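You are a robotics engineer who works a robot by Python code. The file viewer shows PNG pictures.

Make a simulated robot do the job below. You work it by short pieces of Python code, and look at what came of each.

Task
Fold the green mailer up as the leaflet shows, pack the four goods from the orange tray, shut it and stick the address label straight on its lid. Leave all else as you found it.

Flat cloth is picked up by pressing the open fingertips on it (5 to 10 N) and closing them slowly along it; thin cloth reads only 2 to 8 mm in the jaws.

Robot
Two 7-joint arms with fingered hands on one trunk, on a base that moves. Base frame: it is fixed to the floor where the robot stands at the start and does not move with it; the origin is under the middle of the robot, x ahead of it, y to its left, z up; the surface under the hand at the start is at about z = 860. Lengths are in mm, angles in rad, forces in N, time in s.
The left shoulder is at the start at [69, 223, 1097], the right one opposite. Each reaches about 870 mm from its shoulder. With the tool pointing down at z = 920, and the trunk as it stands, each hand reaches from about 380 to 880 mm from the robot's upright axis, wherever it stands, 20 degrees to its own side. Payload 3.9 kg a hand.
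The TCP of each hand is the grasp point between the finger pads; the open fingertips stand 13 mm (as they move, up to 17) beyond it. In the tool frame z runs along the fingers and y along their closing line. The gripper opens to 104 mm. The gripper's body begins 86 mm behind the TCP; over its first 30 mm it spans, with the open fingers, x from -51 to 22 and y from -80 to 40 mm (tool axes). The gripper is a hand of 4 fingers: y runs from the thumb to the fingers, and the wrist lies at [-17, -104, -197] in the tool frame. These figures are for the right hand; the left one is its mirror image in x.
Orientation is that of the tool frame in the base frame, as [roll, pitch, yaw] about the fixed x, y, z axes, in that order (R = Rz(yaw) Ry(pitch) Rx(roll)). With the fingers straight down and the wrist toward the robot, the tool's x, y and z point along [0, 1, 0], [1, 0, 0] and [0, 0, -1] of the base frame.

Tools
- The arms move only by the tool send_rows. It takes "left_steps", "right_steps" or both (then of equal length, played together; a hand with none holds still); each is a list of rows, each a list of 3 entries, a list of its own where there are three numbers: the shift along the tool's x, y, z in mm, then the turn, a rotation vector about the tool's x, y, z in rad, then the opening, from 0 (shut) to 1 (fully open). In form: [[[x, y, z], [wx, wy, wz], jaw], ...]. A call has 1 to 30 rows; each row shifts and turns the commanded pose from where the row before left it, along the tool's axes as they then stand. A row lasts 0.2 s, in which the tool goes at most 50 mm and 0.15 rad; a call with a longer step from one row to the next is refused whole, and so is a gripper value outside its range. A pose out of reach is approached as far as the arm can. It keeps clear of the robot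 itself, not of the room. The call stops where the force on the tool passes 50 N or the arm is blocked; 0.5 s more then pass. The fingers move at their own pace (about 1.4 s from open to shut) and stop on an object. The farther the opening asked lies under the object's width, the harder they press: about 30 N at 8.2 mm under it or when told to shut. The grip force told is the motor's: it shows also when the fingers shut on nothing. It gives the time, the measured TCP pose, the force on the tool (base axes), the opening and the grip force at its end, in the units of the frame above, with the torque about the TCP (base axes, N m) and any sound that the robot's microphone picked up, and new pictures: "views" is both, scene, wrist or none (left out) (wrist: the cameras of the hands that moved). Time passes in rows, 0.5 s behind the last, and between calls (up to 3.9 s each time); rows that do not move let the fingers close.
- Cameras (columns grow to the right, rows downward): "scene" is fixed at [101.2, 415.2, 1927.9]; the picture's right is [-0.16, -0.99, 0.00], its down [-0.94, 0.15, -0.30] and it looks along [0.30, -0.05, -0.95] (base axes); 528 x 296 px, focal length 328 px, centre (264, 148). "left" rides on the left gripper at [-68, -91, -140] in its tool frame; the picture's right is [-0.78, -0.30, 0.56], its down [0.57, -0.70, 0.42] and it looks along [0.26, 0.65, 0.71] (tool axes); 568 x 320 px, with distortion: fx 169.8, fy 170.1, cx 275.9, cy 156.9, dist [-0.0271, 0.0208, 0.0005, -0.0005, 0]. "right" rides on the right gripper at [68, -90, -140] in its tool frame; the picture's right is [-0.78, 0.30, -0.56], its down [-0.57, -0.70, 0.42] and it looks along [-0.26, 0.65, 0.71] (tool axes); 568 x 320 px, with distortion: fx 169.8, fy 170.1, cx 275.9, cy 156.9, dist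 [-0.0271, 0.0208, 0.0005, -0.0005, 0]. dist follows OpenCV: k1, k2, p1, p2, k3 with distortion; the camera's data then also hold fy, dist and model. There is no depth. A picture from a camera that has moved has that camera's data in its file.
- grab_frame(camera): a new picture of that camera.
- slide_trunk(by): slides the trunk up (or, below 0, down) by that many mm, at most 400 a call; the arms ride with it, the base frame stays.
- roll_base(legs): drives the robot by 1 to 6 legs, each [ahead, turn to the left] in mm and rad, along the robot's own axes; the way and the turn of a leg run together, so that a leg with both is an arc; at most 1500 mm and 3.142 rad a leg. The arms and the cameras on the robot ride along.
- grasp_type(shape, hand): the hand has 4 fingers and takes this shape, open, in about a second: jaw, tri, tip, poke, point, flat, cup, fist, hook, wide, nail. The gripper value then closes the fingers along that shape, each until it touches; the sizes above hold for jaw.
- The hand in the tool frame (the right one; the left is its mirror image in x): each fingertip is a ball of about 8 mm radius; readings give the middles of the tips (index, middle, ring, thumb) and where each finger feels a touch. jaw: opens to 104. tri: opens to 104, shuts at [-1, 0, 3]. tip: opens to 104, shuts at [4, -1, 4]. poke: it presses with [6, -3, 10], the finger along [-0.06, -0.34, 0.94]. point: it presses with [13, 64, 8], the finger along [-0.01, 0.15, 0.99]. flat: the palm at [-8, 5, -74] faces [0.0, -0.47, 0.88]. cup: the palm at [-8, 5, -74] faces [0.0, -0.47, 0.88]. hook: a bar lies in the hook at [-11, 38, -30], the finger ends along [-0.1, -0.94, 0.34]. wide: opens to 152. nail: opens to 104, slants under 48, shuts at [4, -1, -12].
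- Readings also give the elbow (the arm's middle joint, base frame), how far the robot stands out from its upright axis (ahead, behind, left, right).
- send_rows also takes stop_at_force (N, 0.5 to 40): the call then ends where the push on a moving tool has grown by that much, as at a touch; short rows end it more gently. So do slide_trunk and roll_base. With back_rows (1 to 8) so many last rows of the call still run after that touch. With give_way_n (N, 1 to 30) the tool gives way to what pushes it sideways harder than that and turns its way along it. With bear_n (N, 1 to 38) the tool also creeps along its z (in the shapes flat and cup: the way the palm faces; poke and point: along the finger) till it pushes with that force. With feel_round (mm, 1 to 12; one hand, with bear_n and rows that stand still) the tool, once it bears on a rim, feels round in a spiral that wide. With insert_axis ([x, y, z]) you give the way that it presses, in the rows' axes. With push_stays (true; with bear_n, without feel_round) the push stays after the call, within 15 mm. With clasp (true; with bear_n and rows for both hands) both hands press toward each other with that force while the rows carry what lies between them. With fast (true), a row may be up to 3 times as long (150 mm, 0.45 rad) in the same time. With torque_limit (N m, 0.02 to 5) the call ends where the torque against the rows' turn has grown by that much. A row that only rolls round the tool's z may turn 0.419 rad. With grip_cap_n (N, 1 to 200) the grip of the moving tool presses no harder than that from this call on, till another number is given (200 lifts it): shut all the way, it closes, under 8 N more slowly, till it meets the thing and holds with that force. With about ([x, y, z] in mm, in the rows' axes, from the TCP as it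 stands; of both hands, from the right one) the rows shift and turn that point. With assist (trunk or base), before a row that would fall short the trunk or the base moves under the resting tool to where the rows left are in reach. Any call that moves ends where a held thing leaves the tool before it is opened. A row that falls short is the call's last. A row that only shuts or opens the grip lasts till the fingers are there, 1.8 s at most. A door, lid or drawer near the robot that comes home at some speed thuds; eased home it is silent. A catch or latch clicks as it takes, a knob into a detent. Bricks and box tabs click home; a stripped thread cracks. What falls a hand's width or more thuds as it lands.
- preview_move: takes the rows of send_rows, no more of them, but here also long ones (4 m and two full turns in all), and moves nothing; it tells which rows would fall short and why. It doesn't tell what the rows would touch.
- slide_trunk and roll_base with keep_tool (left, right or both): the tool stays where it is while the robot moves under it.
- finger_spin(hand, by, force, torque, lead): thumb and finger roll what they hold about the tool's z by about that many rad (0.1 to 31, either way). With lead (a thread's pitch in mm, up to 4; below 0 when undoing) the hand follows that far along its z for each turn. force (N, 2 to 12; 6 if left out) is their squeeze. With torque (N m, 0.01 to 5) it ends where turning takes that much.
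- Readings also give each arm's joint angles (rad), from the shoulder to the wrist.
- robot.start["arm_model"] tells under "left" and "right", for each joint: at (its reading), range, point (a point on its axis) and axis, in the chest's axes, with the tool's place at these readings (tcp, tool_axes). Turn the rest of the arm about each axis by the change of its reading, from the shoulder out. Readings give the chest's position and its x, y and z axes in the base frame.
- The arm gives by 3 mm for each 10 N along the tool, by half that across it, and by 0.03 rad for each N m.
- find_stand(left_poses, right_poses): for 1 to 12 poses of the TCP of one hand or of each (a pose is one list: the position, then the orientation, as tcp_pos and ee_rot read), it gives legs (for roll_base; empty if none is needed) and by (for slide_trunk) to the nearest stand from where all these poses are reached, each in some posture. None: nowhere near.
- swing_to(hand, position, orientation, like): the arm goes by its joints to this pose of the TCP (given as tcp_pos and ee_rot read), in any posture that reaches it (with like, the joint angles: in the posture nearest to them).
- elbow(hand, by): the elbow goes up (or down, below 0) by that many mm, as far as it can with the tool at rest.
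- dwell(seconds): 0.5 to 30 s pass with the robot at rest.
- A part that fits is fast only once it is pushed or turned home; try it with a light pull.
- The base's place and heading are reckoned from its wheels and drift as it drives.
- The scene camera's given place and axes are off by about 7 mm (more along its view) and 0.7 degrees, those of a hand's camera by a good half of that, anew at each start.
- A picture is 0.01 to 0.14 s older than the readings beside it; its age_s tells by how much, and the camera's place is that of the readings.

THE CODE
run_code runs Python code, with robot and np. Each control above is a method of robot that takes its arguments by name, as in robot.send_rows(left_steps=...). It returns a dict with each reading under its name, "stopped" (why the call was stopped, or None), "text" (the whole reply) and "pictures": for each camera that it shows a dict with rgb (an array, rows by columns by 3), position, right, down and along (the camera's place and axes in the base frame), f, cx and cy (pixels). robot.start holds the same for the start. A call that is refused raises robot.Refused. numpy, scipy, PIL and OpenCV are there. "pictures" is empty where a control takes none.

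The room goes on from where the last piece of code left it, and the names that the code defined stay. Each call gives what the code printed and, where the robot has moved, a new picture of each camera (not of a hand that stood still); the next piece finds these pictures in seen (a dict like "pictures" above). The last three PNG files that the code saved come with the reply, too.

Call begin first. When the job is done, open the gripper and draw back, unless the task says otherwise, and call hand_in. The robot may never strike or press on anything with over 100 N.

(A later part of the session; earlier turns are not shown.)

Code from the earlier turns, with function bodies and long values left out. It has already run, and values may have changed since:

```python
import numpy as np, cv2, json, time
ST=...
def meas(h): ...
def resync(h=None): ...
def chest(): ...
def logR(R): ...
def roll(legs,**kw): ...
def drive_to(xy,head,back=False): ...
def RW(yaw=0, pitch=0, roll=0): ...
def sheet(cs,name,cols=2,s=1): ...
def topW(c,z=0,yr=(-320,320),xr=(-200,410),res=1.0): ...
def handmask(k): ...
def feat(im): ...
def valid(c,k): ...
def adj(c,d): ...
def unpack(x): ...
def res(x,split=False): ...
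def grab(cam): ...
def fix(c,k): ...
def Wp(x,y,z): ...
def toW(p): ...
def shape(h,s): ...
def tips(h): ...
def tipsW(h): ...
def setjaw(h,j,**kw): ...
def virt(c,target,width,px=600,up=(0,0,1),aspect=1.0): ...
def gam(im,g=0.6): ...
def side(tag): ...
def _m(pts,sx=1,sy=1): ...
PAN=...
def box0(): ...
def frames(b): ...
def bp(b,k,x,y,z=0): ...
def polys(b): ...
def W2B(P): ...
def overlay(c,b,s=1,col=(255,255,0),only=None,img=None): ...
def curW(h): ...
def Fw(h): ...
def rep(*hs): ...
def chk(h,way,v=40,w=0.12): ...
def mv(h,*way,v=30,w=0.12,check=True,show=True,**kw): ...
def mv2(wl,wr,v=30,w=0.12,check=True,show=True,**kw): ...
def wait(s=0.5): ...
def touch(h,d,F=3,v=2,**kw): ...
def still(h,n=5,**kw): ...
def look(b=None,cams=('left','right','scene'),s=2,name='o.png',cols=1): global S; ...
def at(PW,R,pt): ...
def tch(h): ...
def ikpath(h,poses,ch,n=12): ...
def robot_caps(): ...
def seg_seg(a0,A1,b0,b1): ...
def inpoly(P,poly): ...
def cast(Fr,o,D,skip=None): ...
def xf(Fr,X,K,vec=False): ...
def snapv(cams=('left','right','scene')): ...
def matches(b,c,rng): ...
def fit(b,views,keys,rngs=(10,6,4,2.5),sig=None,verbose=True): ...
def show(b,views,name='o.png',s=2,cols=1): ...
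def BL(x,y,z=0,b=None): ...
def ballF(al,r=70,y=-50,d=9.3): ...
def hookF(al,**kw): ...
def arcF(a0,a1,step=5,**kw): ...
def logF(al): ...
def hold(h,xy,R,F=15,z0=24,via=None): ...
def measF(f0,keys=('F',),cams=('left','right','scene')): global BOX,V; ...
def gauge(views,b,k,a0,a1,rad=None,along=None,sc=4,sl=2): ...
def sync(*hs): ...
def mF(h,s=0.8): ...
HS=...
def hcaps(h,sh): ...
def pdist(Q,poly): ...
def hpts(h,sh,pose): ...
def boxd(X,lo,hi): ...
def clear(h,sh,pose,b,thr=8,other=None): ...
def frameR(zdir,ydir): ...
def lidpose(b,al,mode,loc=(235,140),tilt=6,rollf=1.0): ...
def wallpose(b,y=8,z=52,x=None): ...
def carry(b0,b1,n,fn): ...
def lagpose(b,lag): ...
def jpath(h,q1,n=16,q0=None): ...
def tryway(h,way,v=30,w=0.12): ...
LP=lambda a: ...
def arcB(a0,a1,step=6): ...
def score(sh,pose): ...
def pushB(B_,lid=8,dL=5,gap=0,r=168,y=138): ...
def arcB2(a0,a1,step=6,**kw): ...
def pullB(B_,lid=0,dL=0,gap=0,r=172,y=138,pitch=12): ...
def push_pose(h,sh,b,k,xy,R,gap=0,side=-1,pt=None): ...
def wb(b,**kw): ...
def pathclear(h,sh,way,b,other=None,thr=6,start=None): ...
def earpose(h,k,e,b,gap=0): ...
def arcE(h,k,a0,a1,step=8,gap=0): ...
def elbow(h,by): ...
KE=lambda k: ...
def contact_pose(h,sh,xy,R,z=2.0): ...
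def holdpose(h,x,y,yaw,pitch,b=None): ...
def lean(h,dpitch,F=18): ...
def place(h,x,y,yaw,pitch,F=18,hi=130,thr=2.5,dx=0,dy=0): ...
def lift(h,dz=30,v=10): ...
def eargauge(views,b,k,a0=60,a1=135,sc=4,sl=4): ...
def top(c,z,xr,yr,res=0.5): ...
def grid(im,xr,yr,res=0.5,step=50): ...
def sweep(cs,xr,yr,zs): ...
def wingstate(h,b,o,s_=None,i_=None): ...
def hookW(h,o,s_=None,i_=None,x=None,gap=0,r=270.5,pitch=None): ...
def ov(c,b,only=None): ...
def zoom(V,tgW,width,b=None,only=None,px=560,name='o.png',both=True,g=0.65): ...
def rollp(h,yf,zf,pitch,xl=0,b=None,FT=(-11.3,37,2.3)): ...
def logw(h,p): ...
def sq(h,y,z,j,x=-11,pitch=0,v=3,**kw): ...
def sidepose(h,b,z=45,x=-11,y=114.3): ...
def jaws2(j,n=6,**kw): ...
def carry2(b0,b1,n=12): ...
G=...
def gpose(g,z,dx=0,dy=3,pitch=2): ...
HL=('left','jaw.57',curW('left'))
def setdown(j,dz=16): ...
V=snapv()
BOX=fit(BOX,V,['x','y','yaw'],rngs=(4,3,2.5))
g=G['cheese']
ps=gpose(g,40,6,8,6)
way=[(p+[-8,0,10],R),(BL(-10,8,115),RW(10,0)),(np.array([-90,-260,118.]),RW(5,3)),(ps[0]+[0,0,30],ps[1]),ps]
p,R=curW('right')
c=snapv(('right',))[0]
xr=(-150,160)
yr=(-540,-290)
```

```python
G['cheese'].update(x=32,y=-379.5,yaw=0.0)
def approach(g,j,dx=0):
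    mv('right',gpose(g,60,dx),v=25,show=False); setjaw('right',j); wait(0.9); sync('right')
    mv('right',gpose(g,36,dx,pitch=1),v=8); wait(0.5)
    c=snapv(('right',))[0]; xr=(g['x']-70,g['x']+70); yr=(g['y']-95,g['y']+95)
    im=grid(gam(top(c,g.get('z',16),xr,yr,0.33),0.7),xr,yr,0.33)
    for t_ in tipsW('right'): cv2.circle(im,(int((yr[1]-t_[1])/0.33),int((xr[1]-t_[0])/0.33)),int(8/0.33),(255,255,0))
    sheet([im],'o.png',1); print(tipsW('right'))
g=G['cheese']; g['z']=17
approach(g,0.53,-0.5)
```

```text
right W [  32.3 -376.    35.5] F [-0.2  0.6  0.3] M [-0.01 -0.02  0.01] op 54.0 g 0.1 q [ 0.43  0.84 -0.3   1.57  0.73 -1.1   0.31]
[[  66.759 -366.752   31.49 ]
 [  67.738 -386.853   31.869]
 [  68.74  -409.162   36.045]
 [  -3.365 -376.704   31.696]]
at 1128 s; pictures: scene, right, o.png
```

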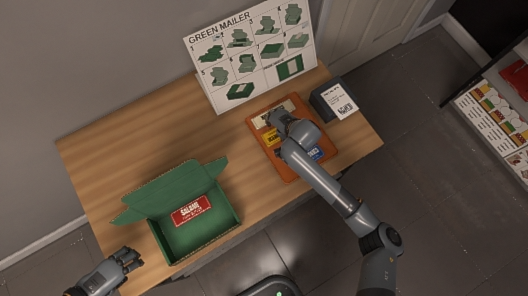

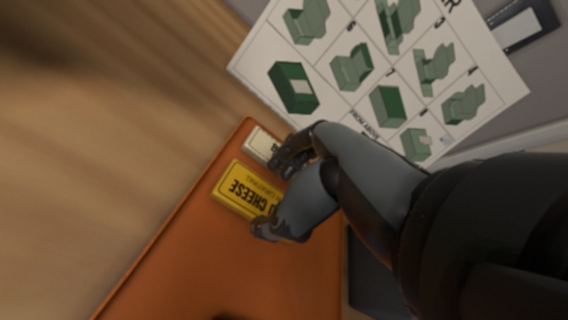

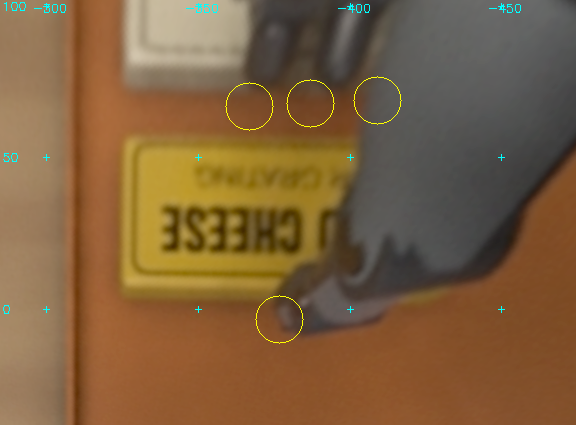

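```python
def grasp(g,j,dx=0,zmax=19.5):
    mv('right',gpose(g,27,dx,pitch=1),v=3,show=False,check=False)
    r=mv('right',gpose(g,11,dx,pitch=1),v=1.2,stop_at_force=2.5,check=False)
    resync('right'); p,R=curW('right')
    if p[2]>zmax: print('high'); return False
    mv('right',(p+[0,0,-0.5],R),v=1,show=False,check=False)
    setjaw('right',j,grip_cap_n=10); wait(1.0); rep('right')
    p,R=curW('right'); r=mv('right',(p+[0,0,25],R),v=4,check=False,show=False); wait(1.0); rep('right')
    return tch('right') is not None
ok=grasp(g,0.32,-1.5)
```

```text
right W [  31.8 -377.2   17.1] F [0.1 0.3 0. ] M [-0.01 -0.05 -0.01] op 54.3 g 0.1 q [ 0.41  0.83 -0.31  1.55  0.71 -1.06  0.31]
  stopped: stopped in row 12 (right hand): the force on the tool changed by as much as was asked; the commanded pose now lies on the row's line, as far along as the tool got
  >> right_touch: [-, [-11.1, 49.0, 0.6], -, -]
right W [  29.9 -377.3   17.5] F [0.4 0.2 0.4] M [ 0.03 -0.03  0.01] op 44.6 g 10.2 q [ 0.41  0.83 -0.31  1.55  0.71 -1.07  0.31]
  >> right_touch: [[10.8, 24.7, 4.2], [-11.4, 25.0, 4.1], [-32.4, 23.3, 0.3], [-0.3, -26.1, 3.2]]
right W [  31.4 -377.2   40.8] F [-0.4 -0.5 -0.2] M [0.   0.   0.01] op 44.6 g 9.9 q [ 0.42  0.85 -0.29  1.58  0.74 -1.12  0.31]
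  >> right_touch: [[9.8, 25.2, 3.5], [-10.6, 24.6, 3.8], [-32.8, 23.8, 0.4], [-1.0, -25.5, 3.6]]
at 1138 s; pictures: scene, right
```

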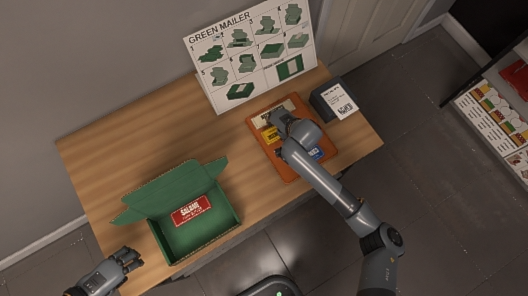

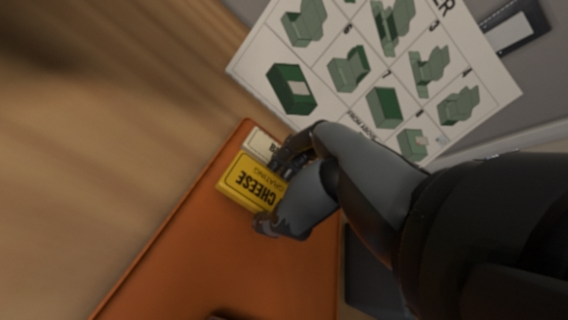

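```python
def carry_in(xl,yl,z):
    p,R=curW('right'); Rb=RW(BOX['yaw'],1)
    way=[(np.array([p[0],p[1],70]),R),(np.array([-105,-290,118.]),Rb),(BL(-12,yl,118),Rb),(BL(xl,yl,85),Rb),(BL(xl,yl,z),Rb)]
    print(pathclear('right','jaw.5',way,BOX,other=HL,thr=6),tryway('right',way))
    mv('right',*way[:3],v=18,show=False); sync('right'); mv('right',*way[3:],v=10)
carry_in(-25,3,25)
if setdown(0.51):
    p,R=curW('right'); mv('right',(p+[1,0,25],R),(BL(-12,5,118),RW(10,0)),v=12)
V=snapv(); xr=(-175,-5); yr=(-120,120)
sheet([grid(gam(top(c,14.5,xr,yr),0.65),xr,yr) for c in V],'o.png',3)
```

```text
{'F': (2.7, 'th1', [-117.0, 4.0, 25.0])} ok
right W [-119.1    3.4   25.5] F [ 0.9 -0.3  0.1] M [0.03 0.04 0.02] op 44.4 g 10.7 q [ 0.54  0.5  -1.02  2.07  0.11 -1.59  1.2 ]
  >> right_touch: [[9.4, 24.7, 4.1], [-10.9, 25.1, 3.9], [-32.2, 24.0, -0.3], [-1.0, -25.6, 2.4]]
right W [-119.2    4.6   16.8] F [ 0.4 -0.1  0.4] M [ 0.01 -0.01  0.  ] op 44.4 g 10.4 q [ 0.52  0.49 -1.03  2.05  0.09 -1.57  1.21]
  stopped: stopped in row 11 (right hand): the force on the tool changed by as much as was asked; the commanded pose now lies on the row's line, as far along as the tool got
  >> right_touch: [[10.6, 25.2, 4.3], [-11.0, 28.9, 2.9], [-31.7, 24.1, -0.4], [-0.8, -24.8, 3.1]]
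right W [-118.9    4.6   16.8] F [ 0.5 -0.8  1.1] M [-0.01  0.08  0.02] op 52.9 g 0.0 q [ 0.52  0.49 -1.03  2.05  0.09 -1.57  1.21]
  >> right_touch: [-, [-11.0, 46.4, 1.1], -, [3.0, -56.2, -52.6]]
right W [-105.3    6.   118.4] F [0.5 0.3 0. ] M [ 0.01  0.02 -0.01] op 53.3 g 0.1 q [ 0.68  0.5  -0.85  2.15  0.37 -1.7   0.99]
at 1154 s; pictures: scene, right, o.png
```

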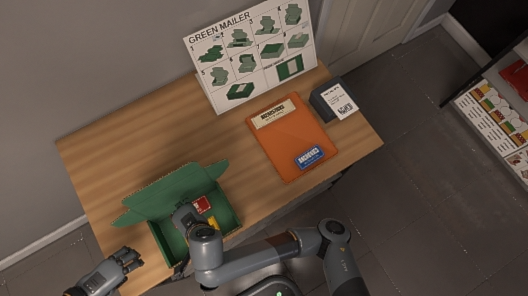

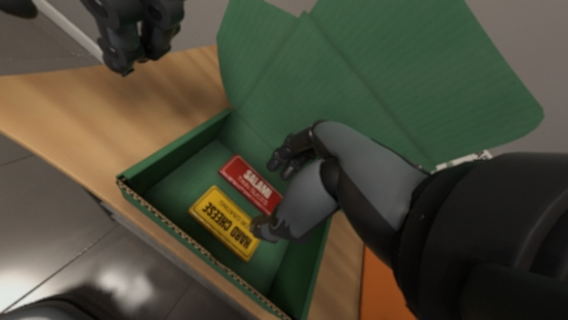

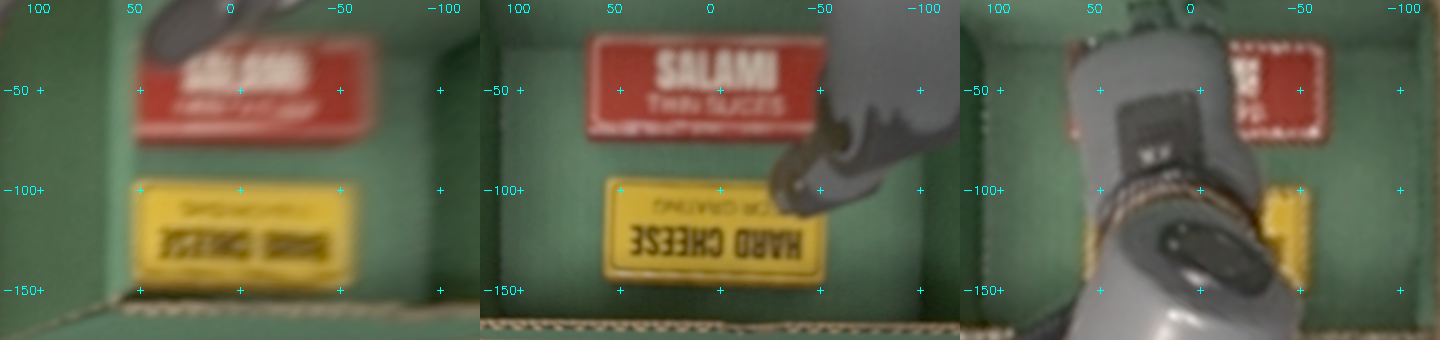

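```python
BOX=fit(BOX,V,['x','y','yaw','F'],rngs=(4,3,2.5))
g=G['anch']; g['z']=19
mv('right',(np.array([-100,-260,118.]),RW(5,1)),v=28,show=False)
approach(g,0.49,0.5)
```

```text
fit x=-97.5(0.2) y=1.7(0.4) yaw=-0.6(0.1) F=87.9(4.5) n [338, 346, 384] med 0.24
right W [ -93.8 -424.3   35.6] F [-0.1 -0.1  0.1] M [ 0.01 -0.   -0.02] op 51.0 g 0.1 q [-0.06  0.97  0.02  1.96  0.84 -1.1   0.25]
[[ -60.551 -414.207   32.514]
 [ -59.936 -435.599   32.352]
 [ -58.705 -455.59    36.105]
 [-126.946 -425.39    31.912]]
at 1162 s; pictures: scene, right, o.png
```

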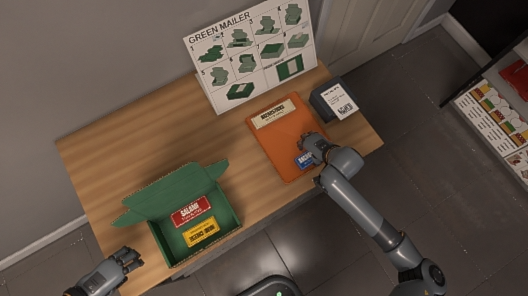

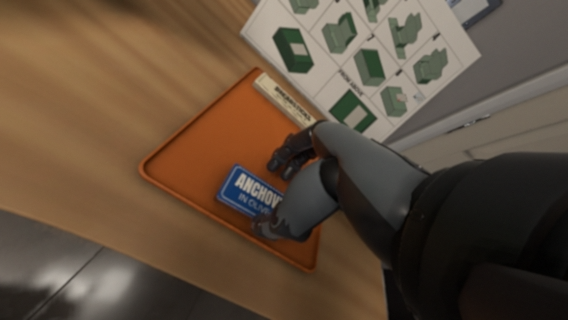

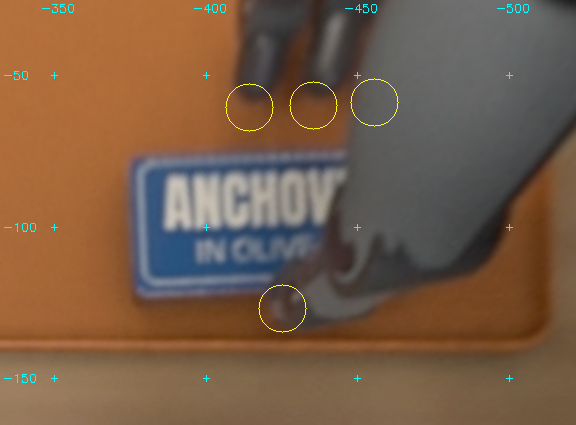

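```python
g.update(x=-98.5,y=-426,yaw=1.2)
mv('right',gpose(g,32,0,pitch=1),v=3,show=False,check=False)
r=mv('right',gpose(g,13,0,pitch=1),v=1.0,stop_at_force=2,check=False)
def touchW(h):
    p,R=meas(h); return [None if t_ is None else toW(p+R@np.array(t_)).round(1).tolist() for t_ in (tch(h) or [])]
print(tipsW('right'),touchW('right'))
```

```text
right W [ -96.  -422.5   21.5] F [0.3 1.  1.1] M [ 0.01  0.04 -0.04] op 51.0 g 0.1 q [-0.08  0.95  0.01  1.95  0.82 -1.08  0.24]
  stopped: stopped in row 12 (right hand): the force on the tool changed by as much as was asked; the commanded pose now lies on the row's line, as far along as the tool got
  >> right_touch: [-, -, -, [4.3, -39.9, 13.3]]
[[ -62.976 -412.217   18.547]
 [ -62.361 -433.609   18.385]
 [ -61.123 -453.6     22.136]
 [-129.372 -423.4     18.079]] [None, None, None, [-135.8, -418.9, 7.7]]
at 1166 s; pictures: scene, right
```

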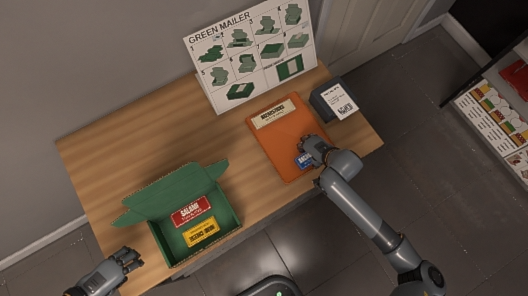

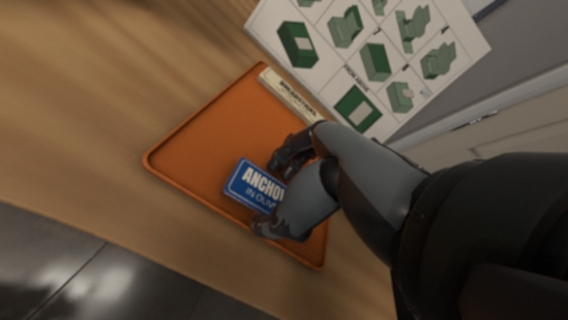

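```python
resync('right'); p,R=curW('right')
mv('right',(p+[1,0,0.3],R),(p+[14,0,0.3],R),v=2,check=False); print(touchW('right'))
mv('right',(p+[12,0,0.3],R),v=2,check=False,show=False)
r=mv('right',(p+[12,0,-10],R),v=1.0,stop_at_force=2.5,check=False); print(touchW('right'))
resync('right'); p,R=curW('right')
c=snapv(('right',))[0]; xr=(g['x']-60,g['x']+80); yr=(g['y']-95,g['y']+95)
im=grid(gam(top(c,19,xr,yr,0.33),0.7),xr,yr,0.33)
for t_ in tipsW('right'): cv2.circle(im,(int((yr[1]-t_[1])/0.33),int((xr[1]-t_[0])/0.33)),int(8/0.33),(255,255,0))
sheet([im],'o.png',1)
```

```text
right W [ -82.  -423.8   24.7] F [ 0.2 -0.3 -0.4] M [ 0.02  0.01 -0.02] op 51.7 g 0.1 q [-0.02  0.95 -0.02  1.9   0.82 -1.08  0.24]
  >> right_touch: [-, -, -, [0.1, -27.3, 4.6]]
[None, None, None, [-109.2, -424.3, 19.7]]
right W [ -84.  -422.2   15.2] F [-0.8 -0.8  0.7] M [0.   0.01 0.01] op 51.3 g 0.2 q [-0.03  0.94 -0.03  1.9   0.81 -1.07  0.24]
  stopped: stopped in row 11 (right hand): the force on the tool changed by as much as was asked; the commanded pose now lies on the row's line, as far along as the tool got
  >> right_touch: [-, -, -, [3.9, -39.7, 12.3]]
[None, None, None, [-123.6, -419.1, 2.3]]
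at 1171 s; pictures: scene, right, o.png
```

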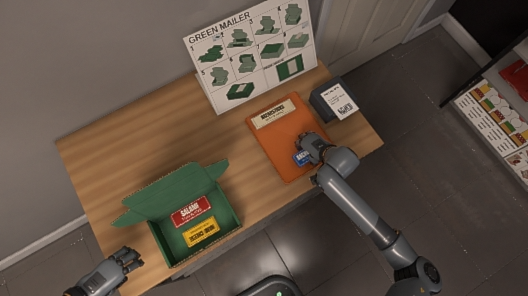

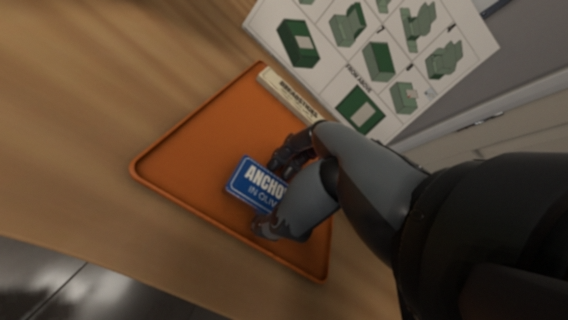

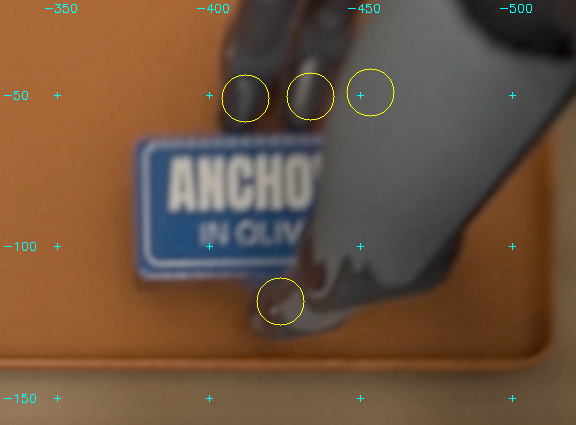

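```python
mv('right',(p+[-2.5,0,1.5],R),v=1.5,check=False,show=False)
setjaw('right',0.28,grip_cap_n=12); wait(1.0); rep('right')
p,R=curW('right'); r=mv('right',(p+[0,0,25],R),v=4,check=False,show=False); wait(1.0); rep('right')
assert tch('right') is not None
xl=(-84.5-BOX['x']); print(xl)
xl=min(xl,11)
carry_in(xl,3,40)
V=snapv(); vs=zoom(V,BL(10,0,25),220,None)
```

```text
right W [ -86.3 -423.    17.6] F [ 0.   0.1 -0.5] M [-0.03  0.01  0.  ] op 42.8 g 11.8 q [-0.04  0.95 -0.02  1.91  0.81 -1.07  0.24]
  >> right_touch: [[10.2, 24.2, 3.3], [-10.7, 22.7, 2.8], [-31.8, 22.9, 0.3], [-0.1, -23.0, 2.3]]
right W [ -86.2 -424.    44.1] F [-0.1  0.  -1. ] M [ 0.01 -0.01  0.02] op 42.8 g 11.9 q [-0.03  0.97  0.02  1.94  0.85 -1.12  0.25]
  >> right_touch: [[10.6, 24.0, 4.1], [-10.1, 23.1, 2.6], [-31.6, 23.7, 0.2], [0.1, -22.7, 3.2]]
12.961094601469668
{'lid': (2.6, 'mid1', [-86.0, 5.0, 48.0]), 'B': (2.3, 'mid1', [-86.0, 5.0, 40.0])} ok
right W [-88.    5.5  41.9] F [-0.2 -0.  -1. ] M [-0.02  0.02  0.01] op 41.0 g 11.9 q [ 0.62  0.48 -0.99  1.99  0.18 -1.58  1.19]
  >> right_touch: [[8.7, 24.4, 4.3], [-11.6, 23.0, 3.8], [-31.9, 22.7, 0.1], [-0.4, -24.0, 3.0]]
at 1185 s; pictures: scene, right, o.png
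```

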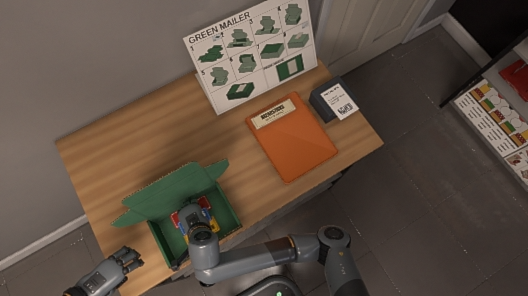

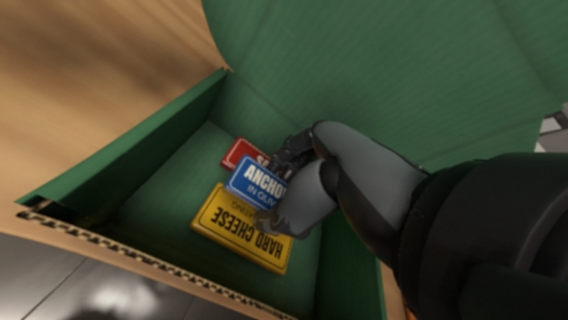

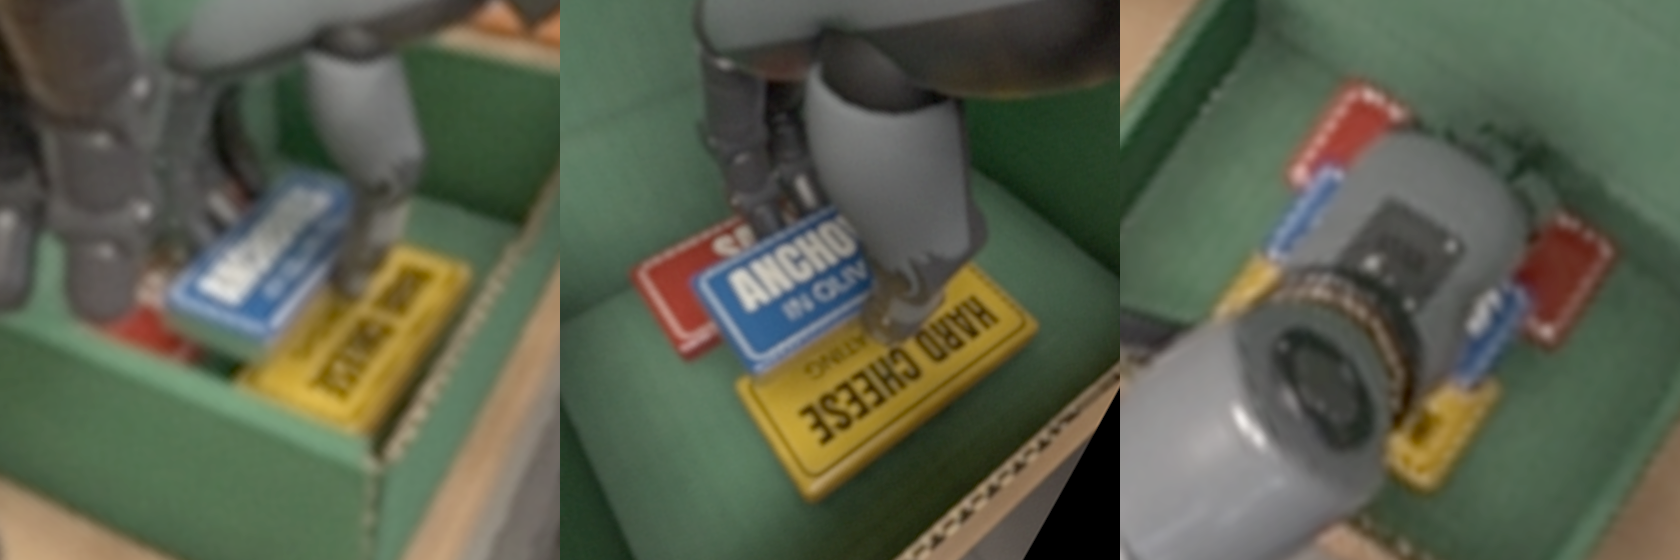

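```python
p,R=curW('right'); mv('right',(p+[2.5,0,-3],R),v=2,check=False)
if setdown(0.475):
    p,R=curW('right'); mv('right',(p+[0,0,22],R),(BL(-12,5,118),RW(10,0)),v=10)
V=snapv(); vs=zoom(V,BL(10,0,25),220,None)
```

```text
right W [-83.9   5.2  38.4] F [ 0.7  0.3 -0.5] M [-0.02  0.01  0.  ] op 40.8 g 11.8 q [ 0.62  0.48 -0.99  1.98  0.17 -1.57  1.18]
  >> right_touch: [[9.5, 24.2, 3.8], [-11.0, 23.1, 4.1], [-31.7, 23.2, 0.1], [-0.4, -23.5, 3.1]]
right W [-84.9   6.4  30.3] F [-0.2 -0.   1. ] M [0.   0.05 0.  ] op 41.6 g 12.2 q [ 0.61  0.47 -1.    1.96  0.16 -1.55  1.19]
  stopped: stopped in row 10 (right hand): the force on the tool changed by as much as was asked; the commanded pose now lies on the row's line, as far along as the tool got
  >> right_touch: [[10.4, 24.4, 4.5], [-10.8, 23.3, 3.7], [-31.9, 23.0, 0.4], [0.0, -22.7, 2.3]]
right W [-84.7   6.3  29.9] F [ 0.6  0.4 -0.7] M [0.   0.03 0.02] op 49.6 g 0.1 q [ 0.61  0.47 -1.    1.96  0.16 -1.55  1.19]
right W [-109.6    4.4  119.3] F [ 0.3 -0.2  0.4] M [-0.01  0.01 -0.01] op 49.6 g 0.0 q [ 0.68  0.5  -0.86  2.16  0.36 -1.7   1.01]
at 1192 s; pictures: scene, right, o.png
```

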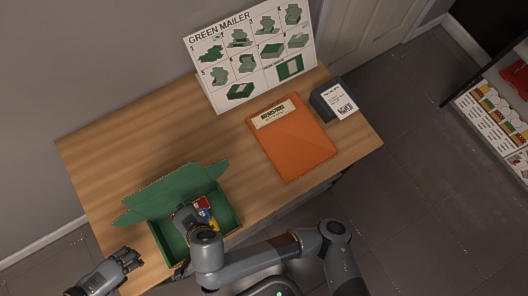

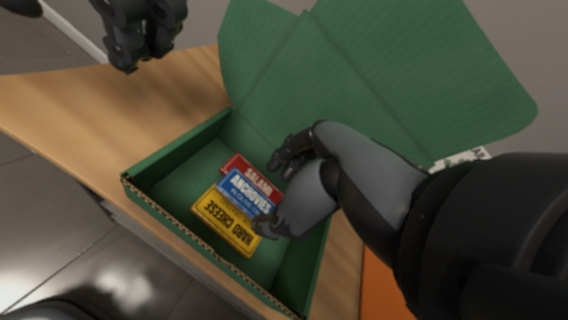

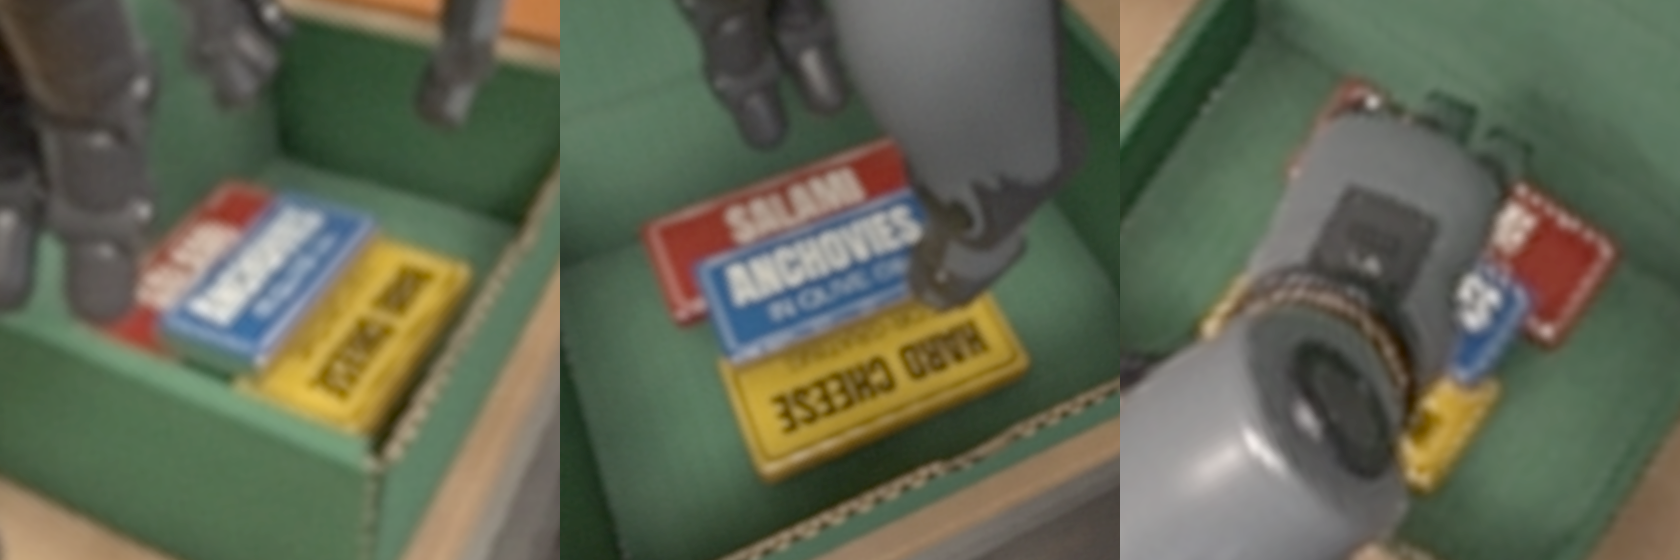

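```python
g=G['bread']; g['z']=17
mv('right',(np.array([-100,-260,118.]),RW(5,1)),v=28,show=False)
approach(g,0.50,0)
```

```text
right W [ 101.7 -401.6   35.6] F [-0.1 -0.1  0.4] M [-0.04  0.01 -0.01] op 51.1 g 0.0 q [ 0.7   0.78 -0.41  1.16  0.81 -1.01  0.18]
[[ 134.489 -392.811   32.247]
 [ 135.403 -413.531   32.152]
 [ 135.313 -434.738   36.938]
 [  68.637 -400.481   31.451]]
at 1201 s; pictures: scene, right, o.png
```

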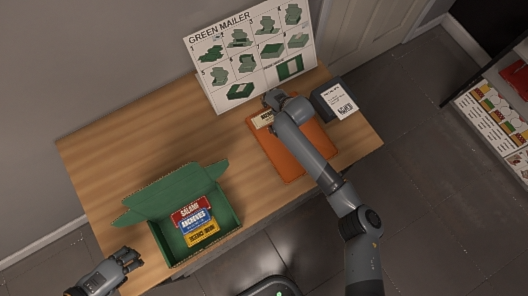

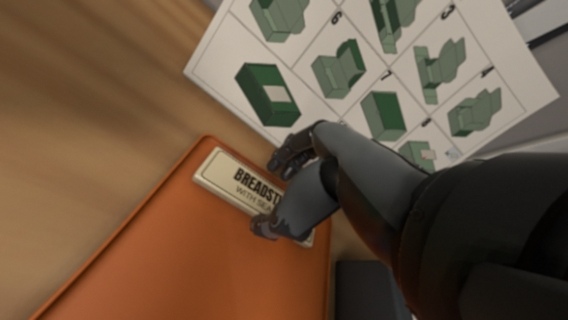

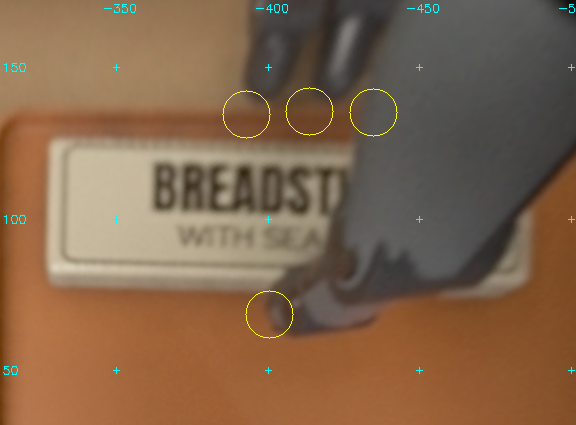

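```python
mv('right',gpose(g,31,2,pitch=0),v=3,show=False,check=False)
r=mv('right',gpose(g,13,2,pitch=0),v=1.0,stop_at_force=2,check=False); print(tipsW('right'),touchW('right'))
resync('right'); p,R=curW('right')
mv('right',(p+[-1,0,0.3],R),(p+[-24,0,0.0],R),v=2,check=False); print(touchW('right'))
wait(0.3)
c=snapv(('right',))[0]; xr=(g['x']-80,g['x']+60); yr=(g['y']-95,g['y']+95)
im=grid(gam(top(c,17,xr,yr,0.33),0.7),xr,yr,0.33)
for t_ in tipsW('right'): cv2.circle(im,(int((yr[1]-t_[1])/0.33),int((xr[1]-t_[0])/0.33)),int(8/0.33),(255,255,0))
sheet([im],'o.png',1)
```

```text
right W [ 102.3 -403.7   18.1] F [ 0.3 -0.   0.3] M [ 0.   -0.02  0.04] op 51.2 g 0.2 q [ 0.72  0.75 -0.43  1.1   0.81 -0.99  0.16]
  stopped: stopped in row 15 (right hand): the force on the tool changed by as much as was asked; the commanded pose now lies on the row's line, as far along as the tool got
  >> right_touch: [[7.9, 37.6, 10.0], -, -, -]
[[ 134.987 -394.783   13.836]
 [ 135.818 -415.507   13.699]
 [ 135.719 -436.72    18.458]
 [  69.101 -402.191   14.082]] [[140.1, -396.6, 8.3], None, None, None]
right W [  78.6 -401.9   20.2] F [ 0.3 -0.6 -0.2] M [ 0.01 -0.03 -0.01] op 51.9 g 0.0 q [ 0.62  0.79 -0.39  1.25  0.79 -1.02  0.22]
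[]
Traceback (most recent call last):
  File "code171", line 5, in <module>
    wait(0.3)
    ~~~~^^^^^
Refused: 0.3 is not a number from 0.5 to 30
at 1209 s; pictures: scene, right
```

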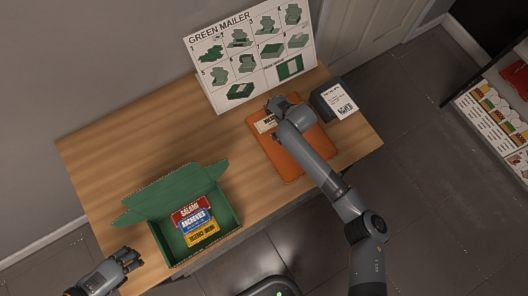

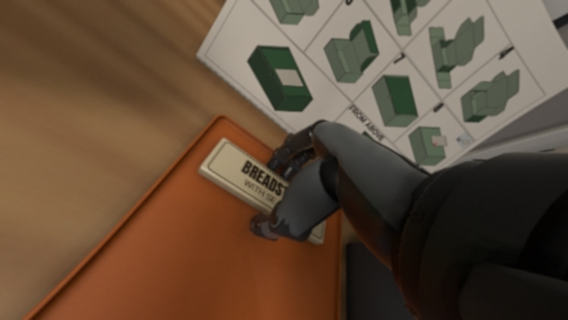

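```python
p,R=curW('right'); R=RW(g['yaw'],1)
mv('right',(p+[1.5,0,0],R),v=2,check=False,show=False)
r=mv('right',(p+[1.5,0,-8],R),v=0.8,stop_at_force=2.5,check=False); print(touchW('right'))
resync('right'); wait(0.5)
c=snapv(('right',))[0]; xr=(g['x']-80,g['x']+60); yr=(g['y']-95,g['y']+95)
im=grid(gam(top(c,17,xr,yr,0.33),0.7),xr,yr,0.33)
for t_ in tipsW('right'): cv2.circle(im,(int((yr[1]-t_[1])/0.33),int((xr[1]-t_[0])/0.33)),int(8/0.33),(255,255,0))
sheet([im],'o.png',1)
```

```text
right W [  81.3 -400.5   17. ] F [0.2 0.6 0.7] M [-0.03  0.02  0.  ] op 52.6 g 0.0 q [ 0.61  0.79 -0.39  1.24  0.8  -1.    0.2 ]
  stopped: stopped in row 8 (right hand): the force on the tool changed by as much as was asked; the commanded pose now lies on the row's line, as far along as the tool got
  >> right_touch: [-, -, -, [4.2, -38.9, 12.8]]
[None, None, None, [42.6, -395.8, 3.8]]
at 1212 s; pictures: scene, o.png
```

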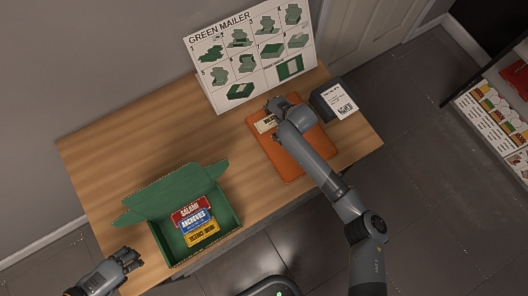

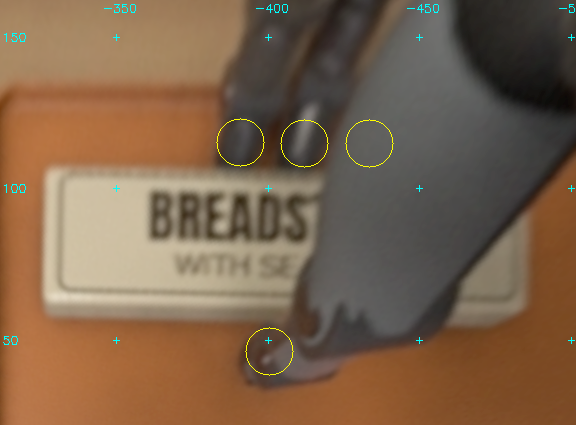

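```python
p,R=curW('right')
mv('right',(p+[2.0,-2,0.0],R),v=1.5,check=False,show=False)
setjaw('right',0.28,grip_cap_n=8); wait(1.5); rep('right')
p,R=curW('right'); r=mv('right',(p+[0,0,25],R),v=4,check=False,show=False); wait(1.0); rep('right')
assert tch('right') is not None
carry_in(12,4,56)
V=snapv(); vs=zoom(V,BL(10,0,35),240,None)
```

```text
right W [  83.  -403.9   16.1] F [-1.1 -0.7  2.2] M [-0.03  0.12  0.01] op 40.2 g 7.5 q [ 0.63  0.79 -0.39  1.22  0.81 -1.    0.19]
  >> right_touch: [[8.9, 21.7, 3.3], [-11.0, 21.8, 3.1], [-31.7, 20.6, 1.3], [0.2, -26.3, 6.4]]
right W [  83.4 -402.4   41.3] F [ 0.4  0.1 -0.7] M [-0.02 -0.01 -0.02] op 39.9 g 7.6 q [ 0.63  0.81 -0.38  1.27  0.81 -1.04  0.21]
  >> right_touch: [[8.8, 21.4, 4.7], [-11.3, 22.2, 2.7], [-32.2, 20.2, 1.0], [-0.5, -22.5, 2.3]]
{'lid': (2.0, 'mid1', [-85.0, 6.0, 56.0]), 'B': (4.4, 'mid1', [-85.0, 6.0, 56.0])} ok
right W [-83.9   4.4  54.5] F [ 0.5  0.1 -0.1] M [ 0.01 -0.    0.  ] op 39.7 g 7.7 q [ 0.64  0.48 -0.97  2.    0.2  -1.61  1.18]
  >> right_touch: [[9.7, 23.0, 3.3], [-11.0, 21.7, 3.5], [-32.0, 21.4, 0.1], [0.5, -23.5, 3.2]]
at 1227 s; pictures: scene, right, o.png
```

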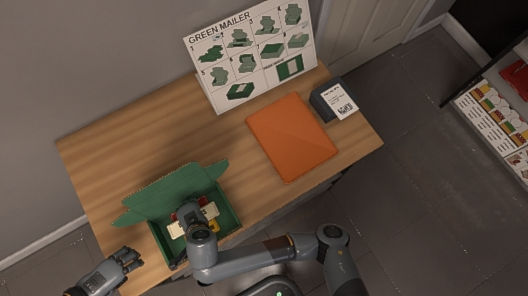

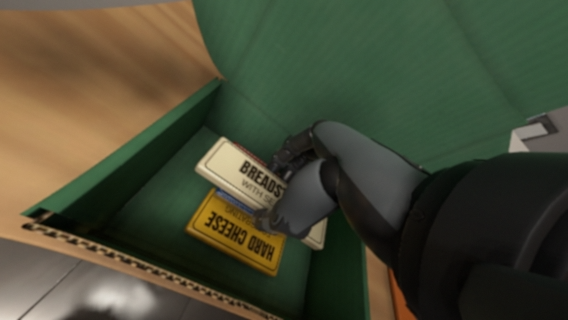

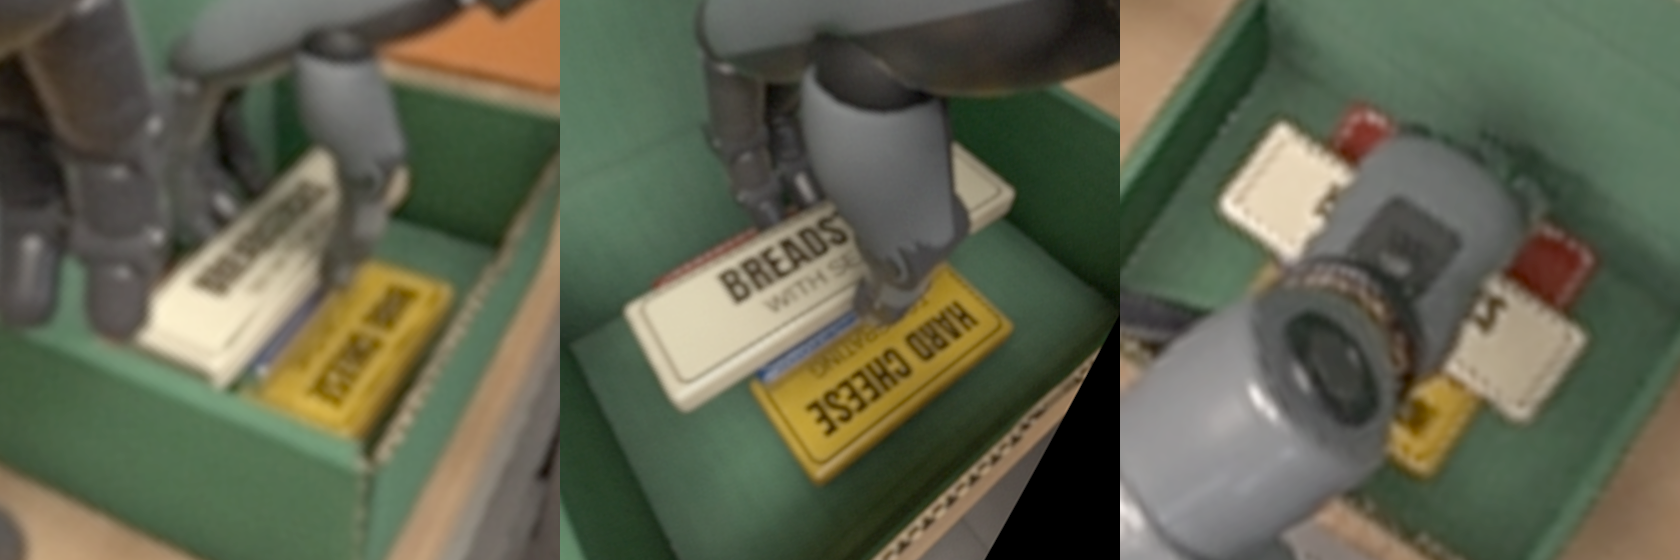

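```python
if setdown(0.475):
    p,R=curW('right'); mv('right',(p+[0,0,20],R),(BL(-14,5,118),RW(10,0)),v=10)
    mv('right',(BL(-30,-120,140),RW(45,5)),v=20)
V=snapv(); BOX=fit(BOX,V,['x','y','yaw','F','B','lid'],rngs=(4,3,2.5),sig={'lid':3}); vs=zoom(V,BL(10,0,35),300,None)
```

```text
right W [-83.9   5.7  44.5] F [-0.3  1.   1.8] M [ 0.    0.06 -0.02] op 40.4 g 7.7 q [ 0.63  0.47 -0.98  1.98  0.18 -1.58  1.18]
  stopped: stopped in row 13 (right hand): the force on the tool changed by as much as was asked; the commanded pose now lies on the row's line, as far along as the tool got
  >> right_touch: [[8.2, 21.4, 3.5], [-10.5, 21.7, 3.0], [-32.7, 22.2, -0.3], [-1.6, -21.7, 3.0]]
right W [-83.8   5.7  44.2] F [ 1.  -0.1  0.4] M [ 0.02  0.02 -0.07] op 48.9 g 0.1 q [ 0.62  0.47 -0.98  1.98  0.18 -1.58  1.18]
right W [-111.6    4.4  118. ] F [-0.6 -0.4 -0.2] M [0.   0.03 0.02] op 48.9 g 0.0 q [ 0.66  0.51 -0.87  2.18  0.35 -1.69  1.01]
right W [-129.  -120.3  138.8] F [-0.  -0.3  0.3] M [-0.03  0.02  0.02] op 48.9 g 0.0 q [ 0.34  0.96 -0.36  2.37  1.04 -1.26  0.19]
fit x=-97.0(0.3) y=0.5(0.4) yaw=-0.5(0.1) F=87.0(0.5) B=87.8(1.0) lid=-0.5(1.4) n [435, 453, 402] med 0.27
at 1237 s; pictures: scene, right, o.png
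```

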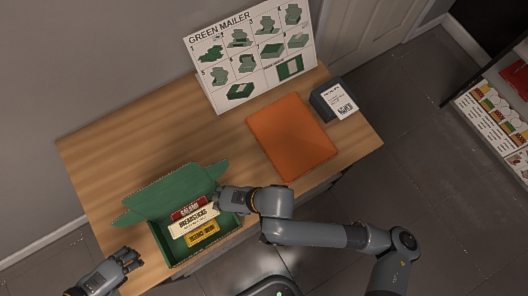

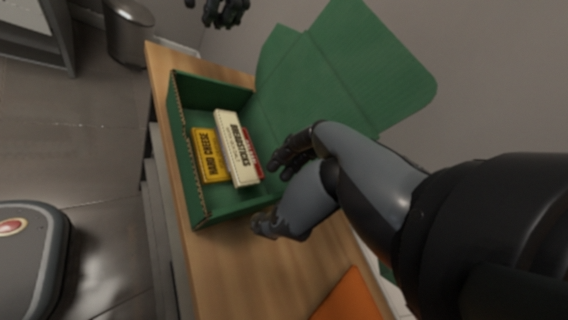

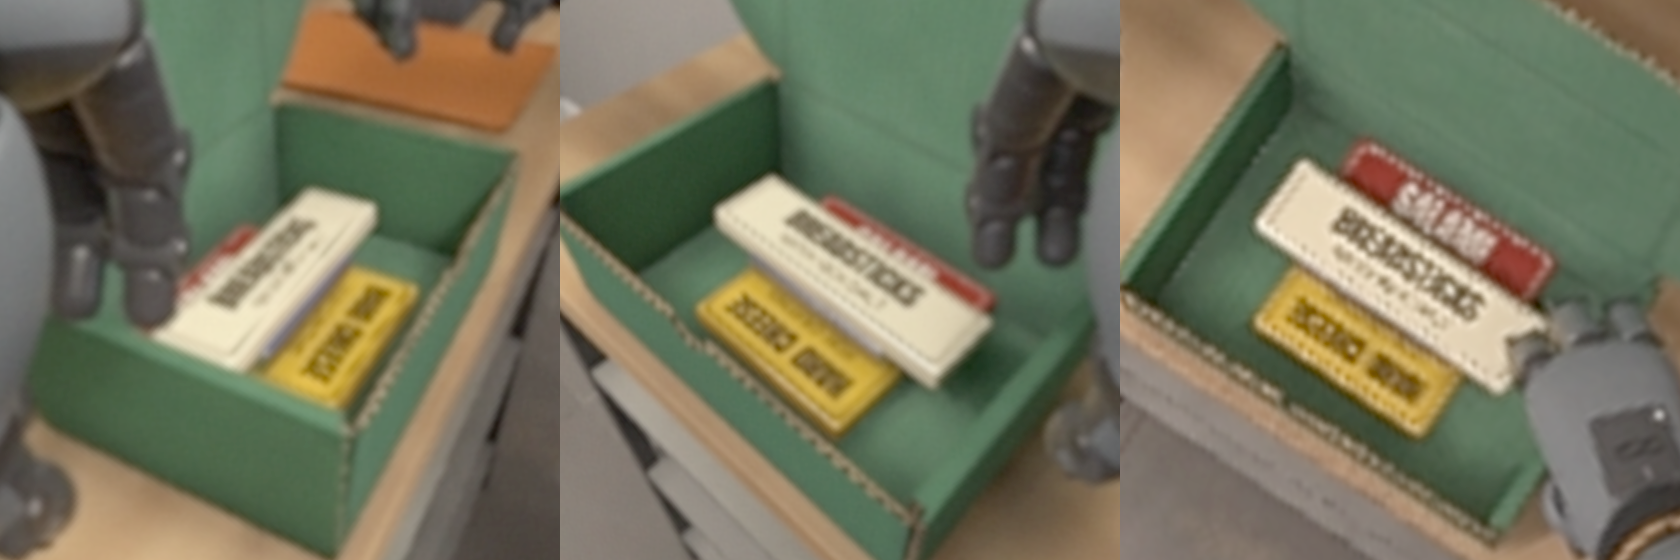

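```python
BOX['F']=87.6
def shp(j):
    """capsule model of the jaw shape at opening j (0..0.57)"""
    a=np.array(HS['jaw0'],float); c=np.array(HS['jaw.57'],float); a[:,2,1]=[8,8,8,-9]
    return (a+(c-a)*j/0.57).tolist()
HS['jaw.1']=shp(0.1); HS['jaw.2']=shp(0.2)
print(np.round(HS['jaw.1'],1).tolist())
def tuckpose(T,b,y=-35,r0=7,sh='jaw.1',h='right',yaw=0):
    bb=wb(b,T=T); Rk,t=frames(bb)['T']; P0=Rk@np.array([303.2+r0,y,9.8])+t
    base=b['B']+b['lid']+T-90
    for lag in np.arange(0,45,0.5):
        R=RW(b['yaw']+yaw,base+lag); ps=at(P0,R,np.array(HS[sh][3][2])*[1 if h=='right' else -1,1,1])
        nm,X,rr=hpts(h,sh,ps); m=np.array([not n.startswith('th') for n in nm])
        d=pdist((X[m]-t)@Rk,PAN['T'][3])-rr[m]-1.5
        if d.min()<0: break
    return ps,bb,base+lag,nm[m][d.argmin()]
HLp=('left','jaw0',sidepose('left',BOX,52))
for T_ in (0,20,40,60,70,80):
    ps,bb,pit,nm=tuckpose(T_,BOX); print(T_,ps[0].round(),round(pit),nm,clear('right','jaw.1',ps,bb,10,HLp))
ps0=tuckpose(0,BOX)[0]; R0=RW(BOX['yaw'],-2)
way=[(BL(-30,-120,260),RW(25,5)),(BL(20,-60,330),RW(10,5)),(BL(90,-35,325),R0),(BL(87,-35,238),R0)]+[tuckpose(T_,BOX)[0] for T_ in range(0,81,10)]
print(tryway('right',way)); print(chest())
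```

```text
[[[9.4, 24.5, -28.0], [8.4, 17.7, -10.0], [7.7, 13.1, 4.0]], [[-11.0, 42.3, -26.1], [-11.0, 25.3, -8.2], [-11.1, 13.1, 2.9]], [[-31.4, 32.7, -30.1], [-31.4, 20.4, -12.4], [-30.9, 13.3, 0.8]], [[3.0, -27.9, -44.6], [0.2, -16.4, -16.8], [-0.8, -14.3, 1.8]]]
0 [ -7. -34. 241.] 19 idx1 {'lid': (2.2, 'th3'), 'T': (-0.4, 'idx1')}
20 [-12. -34. 241.] 39 idx1 {'lid': (2.2, 'th3'), 'T': (-0.4, 'idx1')}
40 [-17. -34. 240.] 59 idx1 {'lid': (2.2, 'th3'), 'T': (-0.4, 'idx1')}
60 [-21. -34. 237.] 79 idx1 {'lid': (1.2, 'th3'), 'T': (-0.4, 'idx1')}
70 [-23. -34. 235.] 89 idx1 {'lid': (0.1, 'th3'), 'T': (-0.4, 'idx1')}
80 [-24. -34. 233.] 99 idx1 {'F': (-11.1, 'flange'), 'lid': (-1.2, 'th3'), 'T': (-0.4, 'idx1'), 'hand': (19.5, 'cam', 'palm0')}
ok
(array([-249.3,  426.5, 1204.5]), array([[ 0.938, -0.346,  0.   ],
       [ 0.346,  0.938,  0.   ],
       [-0.   , -0.   ,  1.   ]]))
at 1237 s; pictures: scene
```

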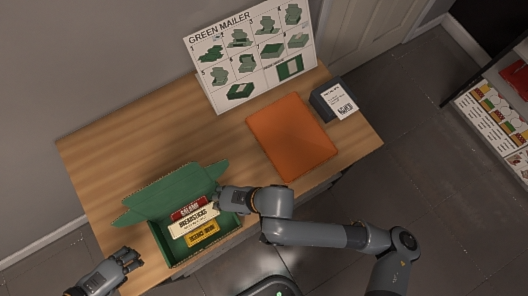

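```python
def wallhold(h,F=10,z=52,x=-11):
    mv(h,sidepose(h,BOX,125,x=x,y=114),v=25,show=False); sync(h)
    mv(h,sidepose(h,BOX,z,x=x,y=114),v=12,show=False)
    setjaw(h,0.0,grip_cap_n=30); wait(0.8); resync(h)
    still(h,6,bear_n=F,push_stays=True)
setjaw('left',0.3); wait(0.5)
wallhold('left'); HL=('left','jaw0',curW('left'))
setjaw('right',0.3,grip_cap_n=16)
way=[(BL(-30,-120,260),RW(25,5)),(BL(20,-60,335),RW(10,5)),(BL(90,-35,325),R0)]
print(pathclear('right','jaw.5',way,BOX,other=HL,thr=10))
mv('right',*way,v=25); wait(0.5)
V=snapv(); BOX=fit(BOX,V,['x','y','yaw','B','lid','T'],rngs=(4,3,2.5),sig={'lid':2,'T':2,'B':2})
print(bp(BOX,'T',375.7,-35),bp(BOX,'T',303.2,-35),tipsW('right'))
show(BOX,V,s=1,cols=2)
```

```text
left W [-106.2  115.6   51.9] F [-2.   0.1  9.6] M [-0.04  0.03 -0.07] op 3.3 g 29.8 q [ 0.48  0.78 -0.47  1.98  1.4  -1.42 -0.69]
  >> left_touch: [[-7.3, 4.1, 4.2], [10.6, 4.3, 2.4], [29.8, 4.3, -0.8], [0.4, -4.4, 1.3]]
{}
right W [ -8.6 -36.2 322. ] F [0.  0.3 0.3] M [ 0.01 -0.   -0.02] op 32.5 g 0.1 q [ 1.3   0.66 -0.73  1.79  0.94 -1.8   1.07]
  >> left_touch: [[-7.1, 3.9, 3.3], [10.7, 3.5, 2.2], [29.7, 3.9, -0.4], [0.4, -4.8, 2.1]]
fit x=-95.2(0.5) y=1.5(0.4) yaw=-0.9(0.1) B=88.8(0.8) lid=-1.5(1.3) T=-1.3(1.4) n [292, 461, 188] med 0.52
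[ -5.514 -34.885 299.346] [-10.53  -34.807 227.02 ] [[ 13.879 -28.558 317.712]
 [ 14.762 -47.658 317.522]
 [ 15.144 -67.666 320.15 ]
 [-33.136 -37.136 321.061]]
at 1252 s; pictures: scene, right, left, o.png
```

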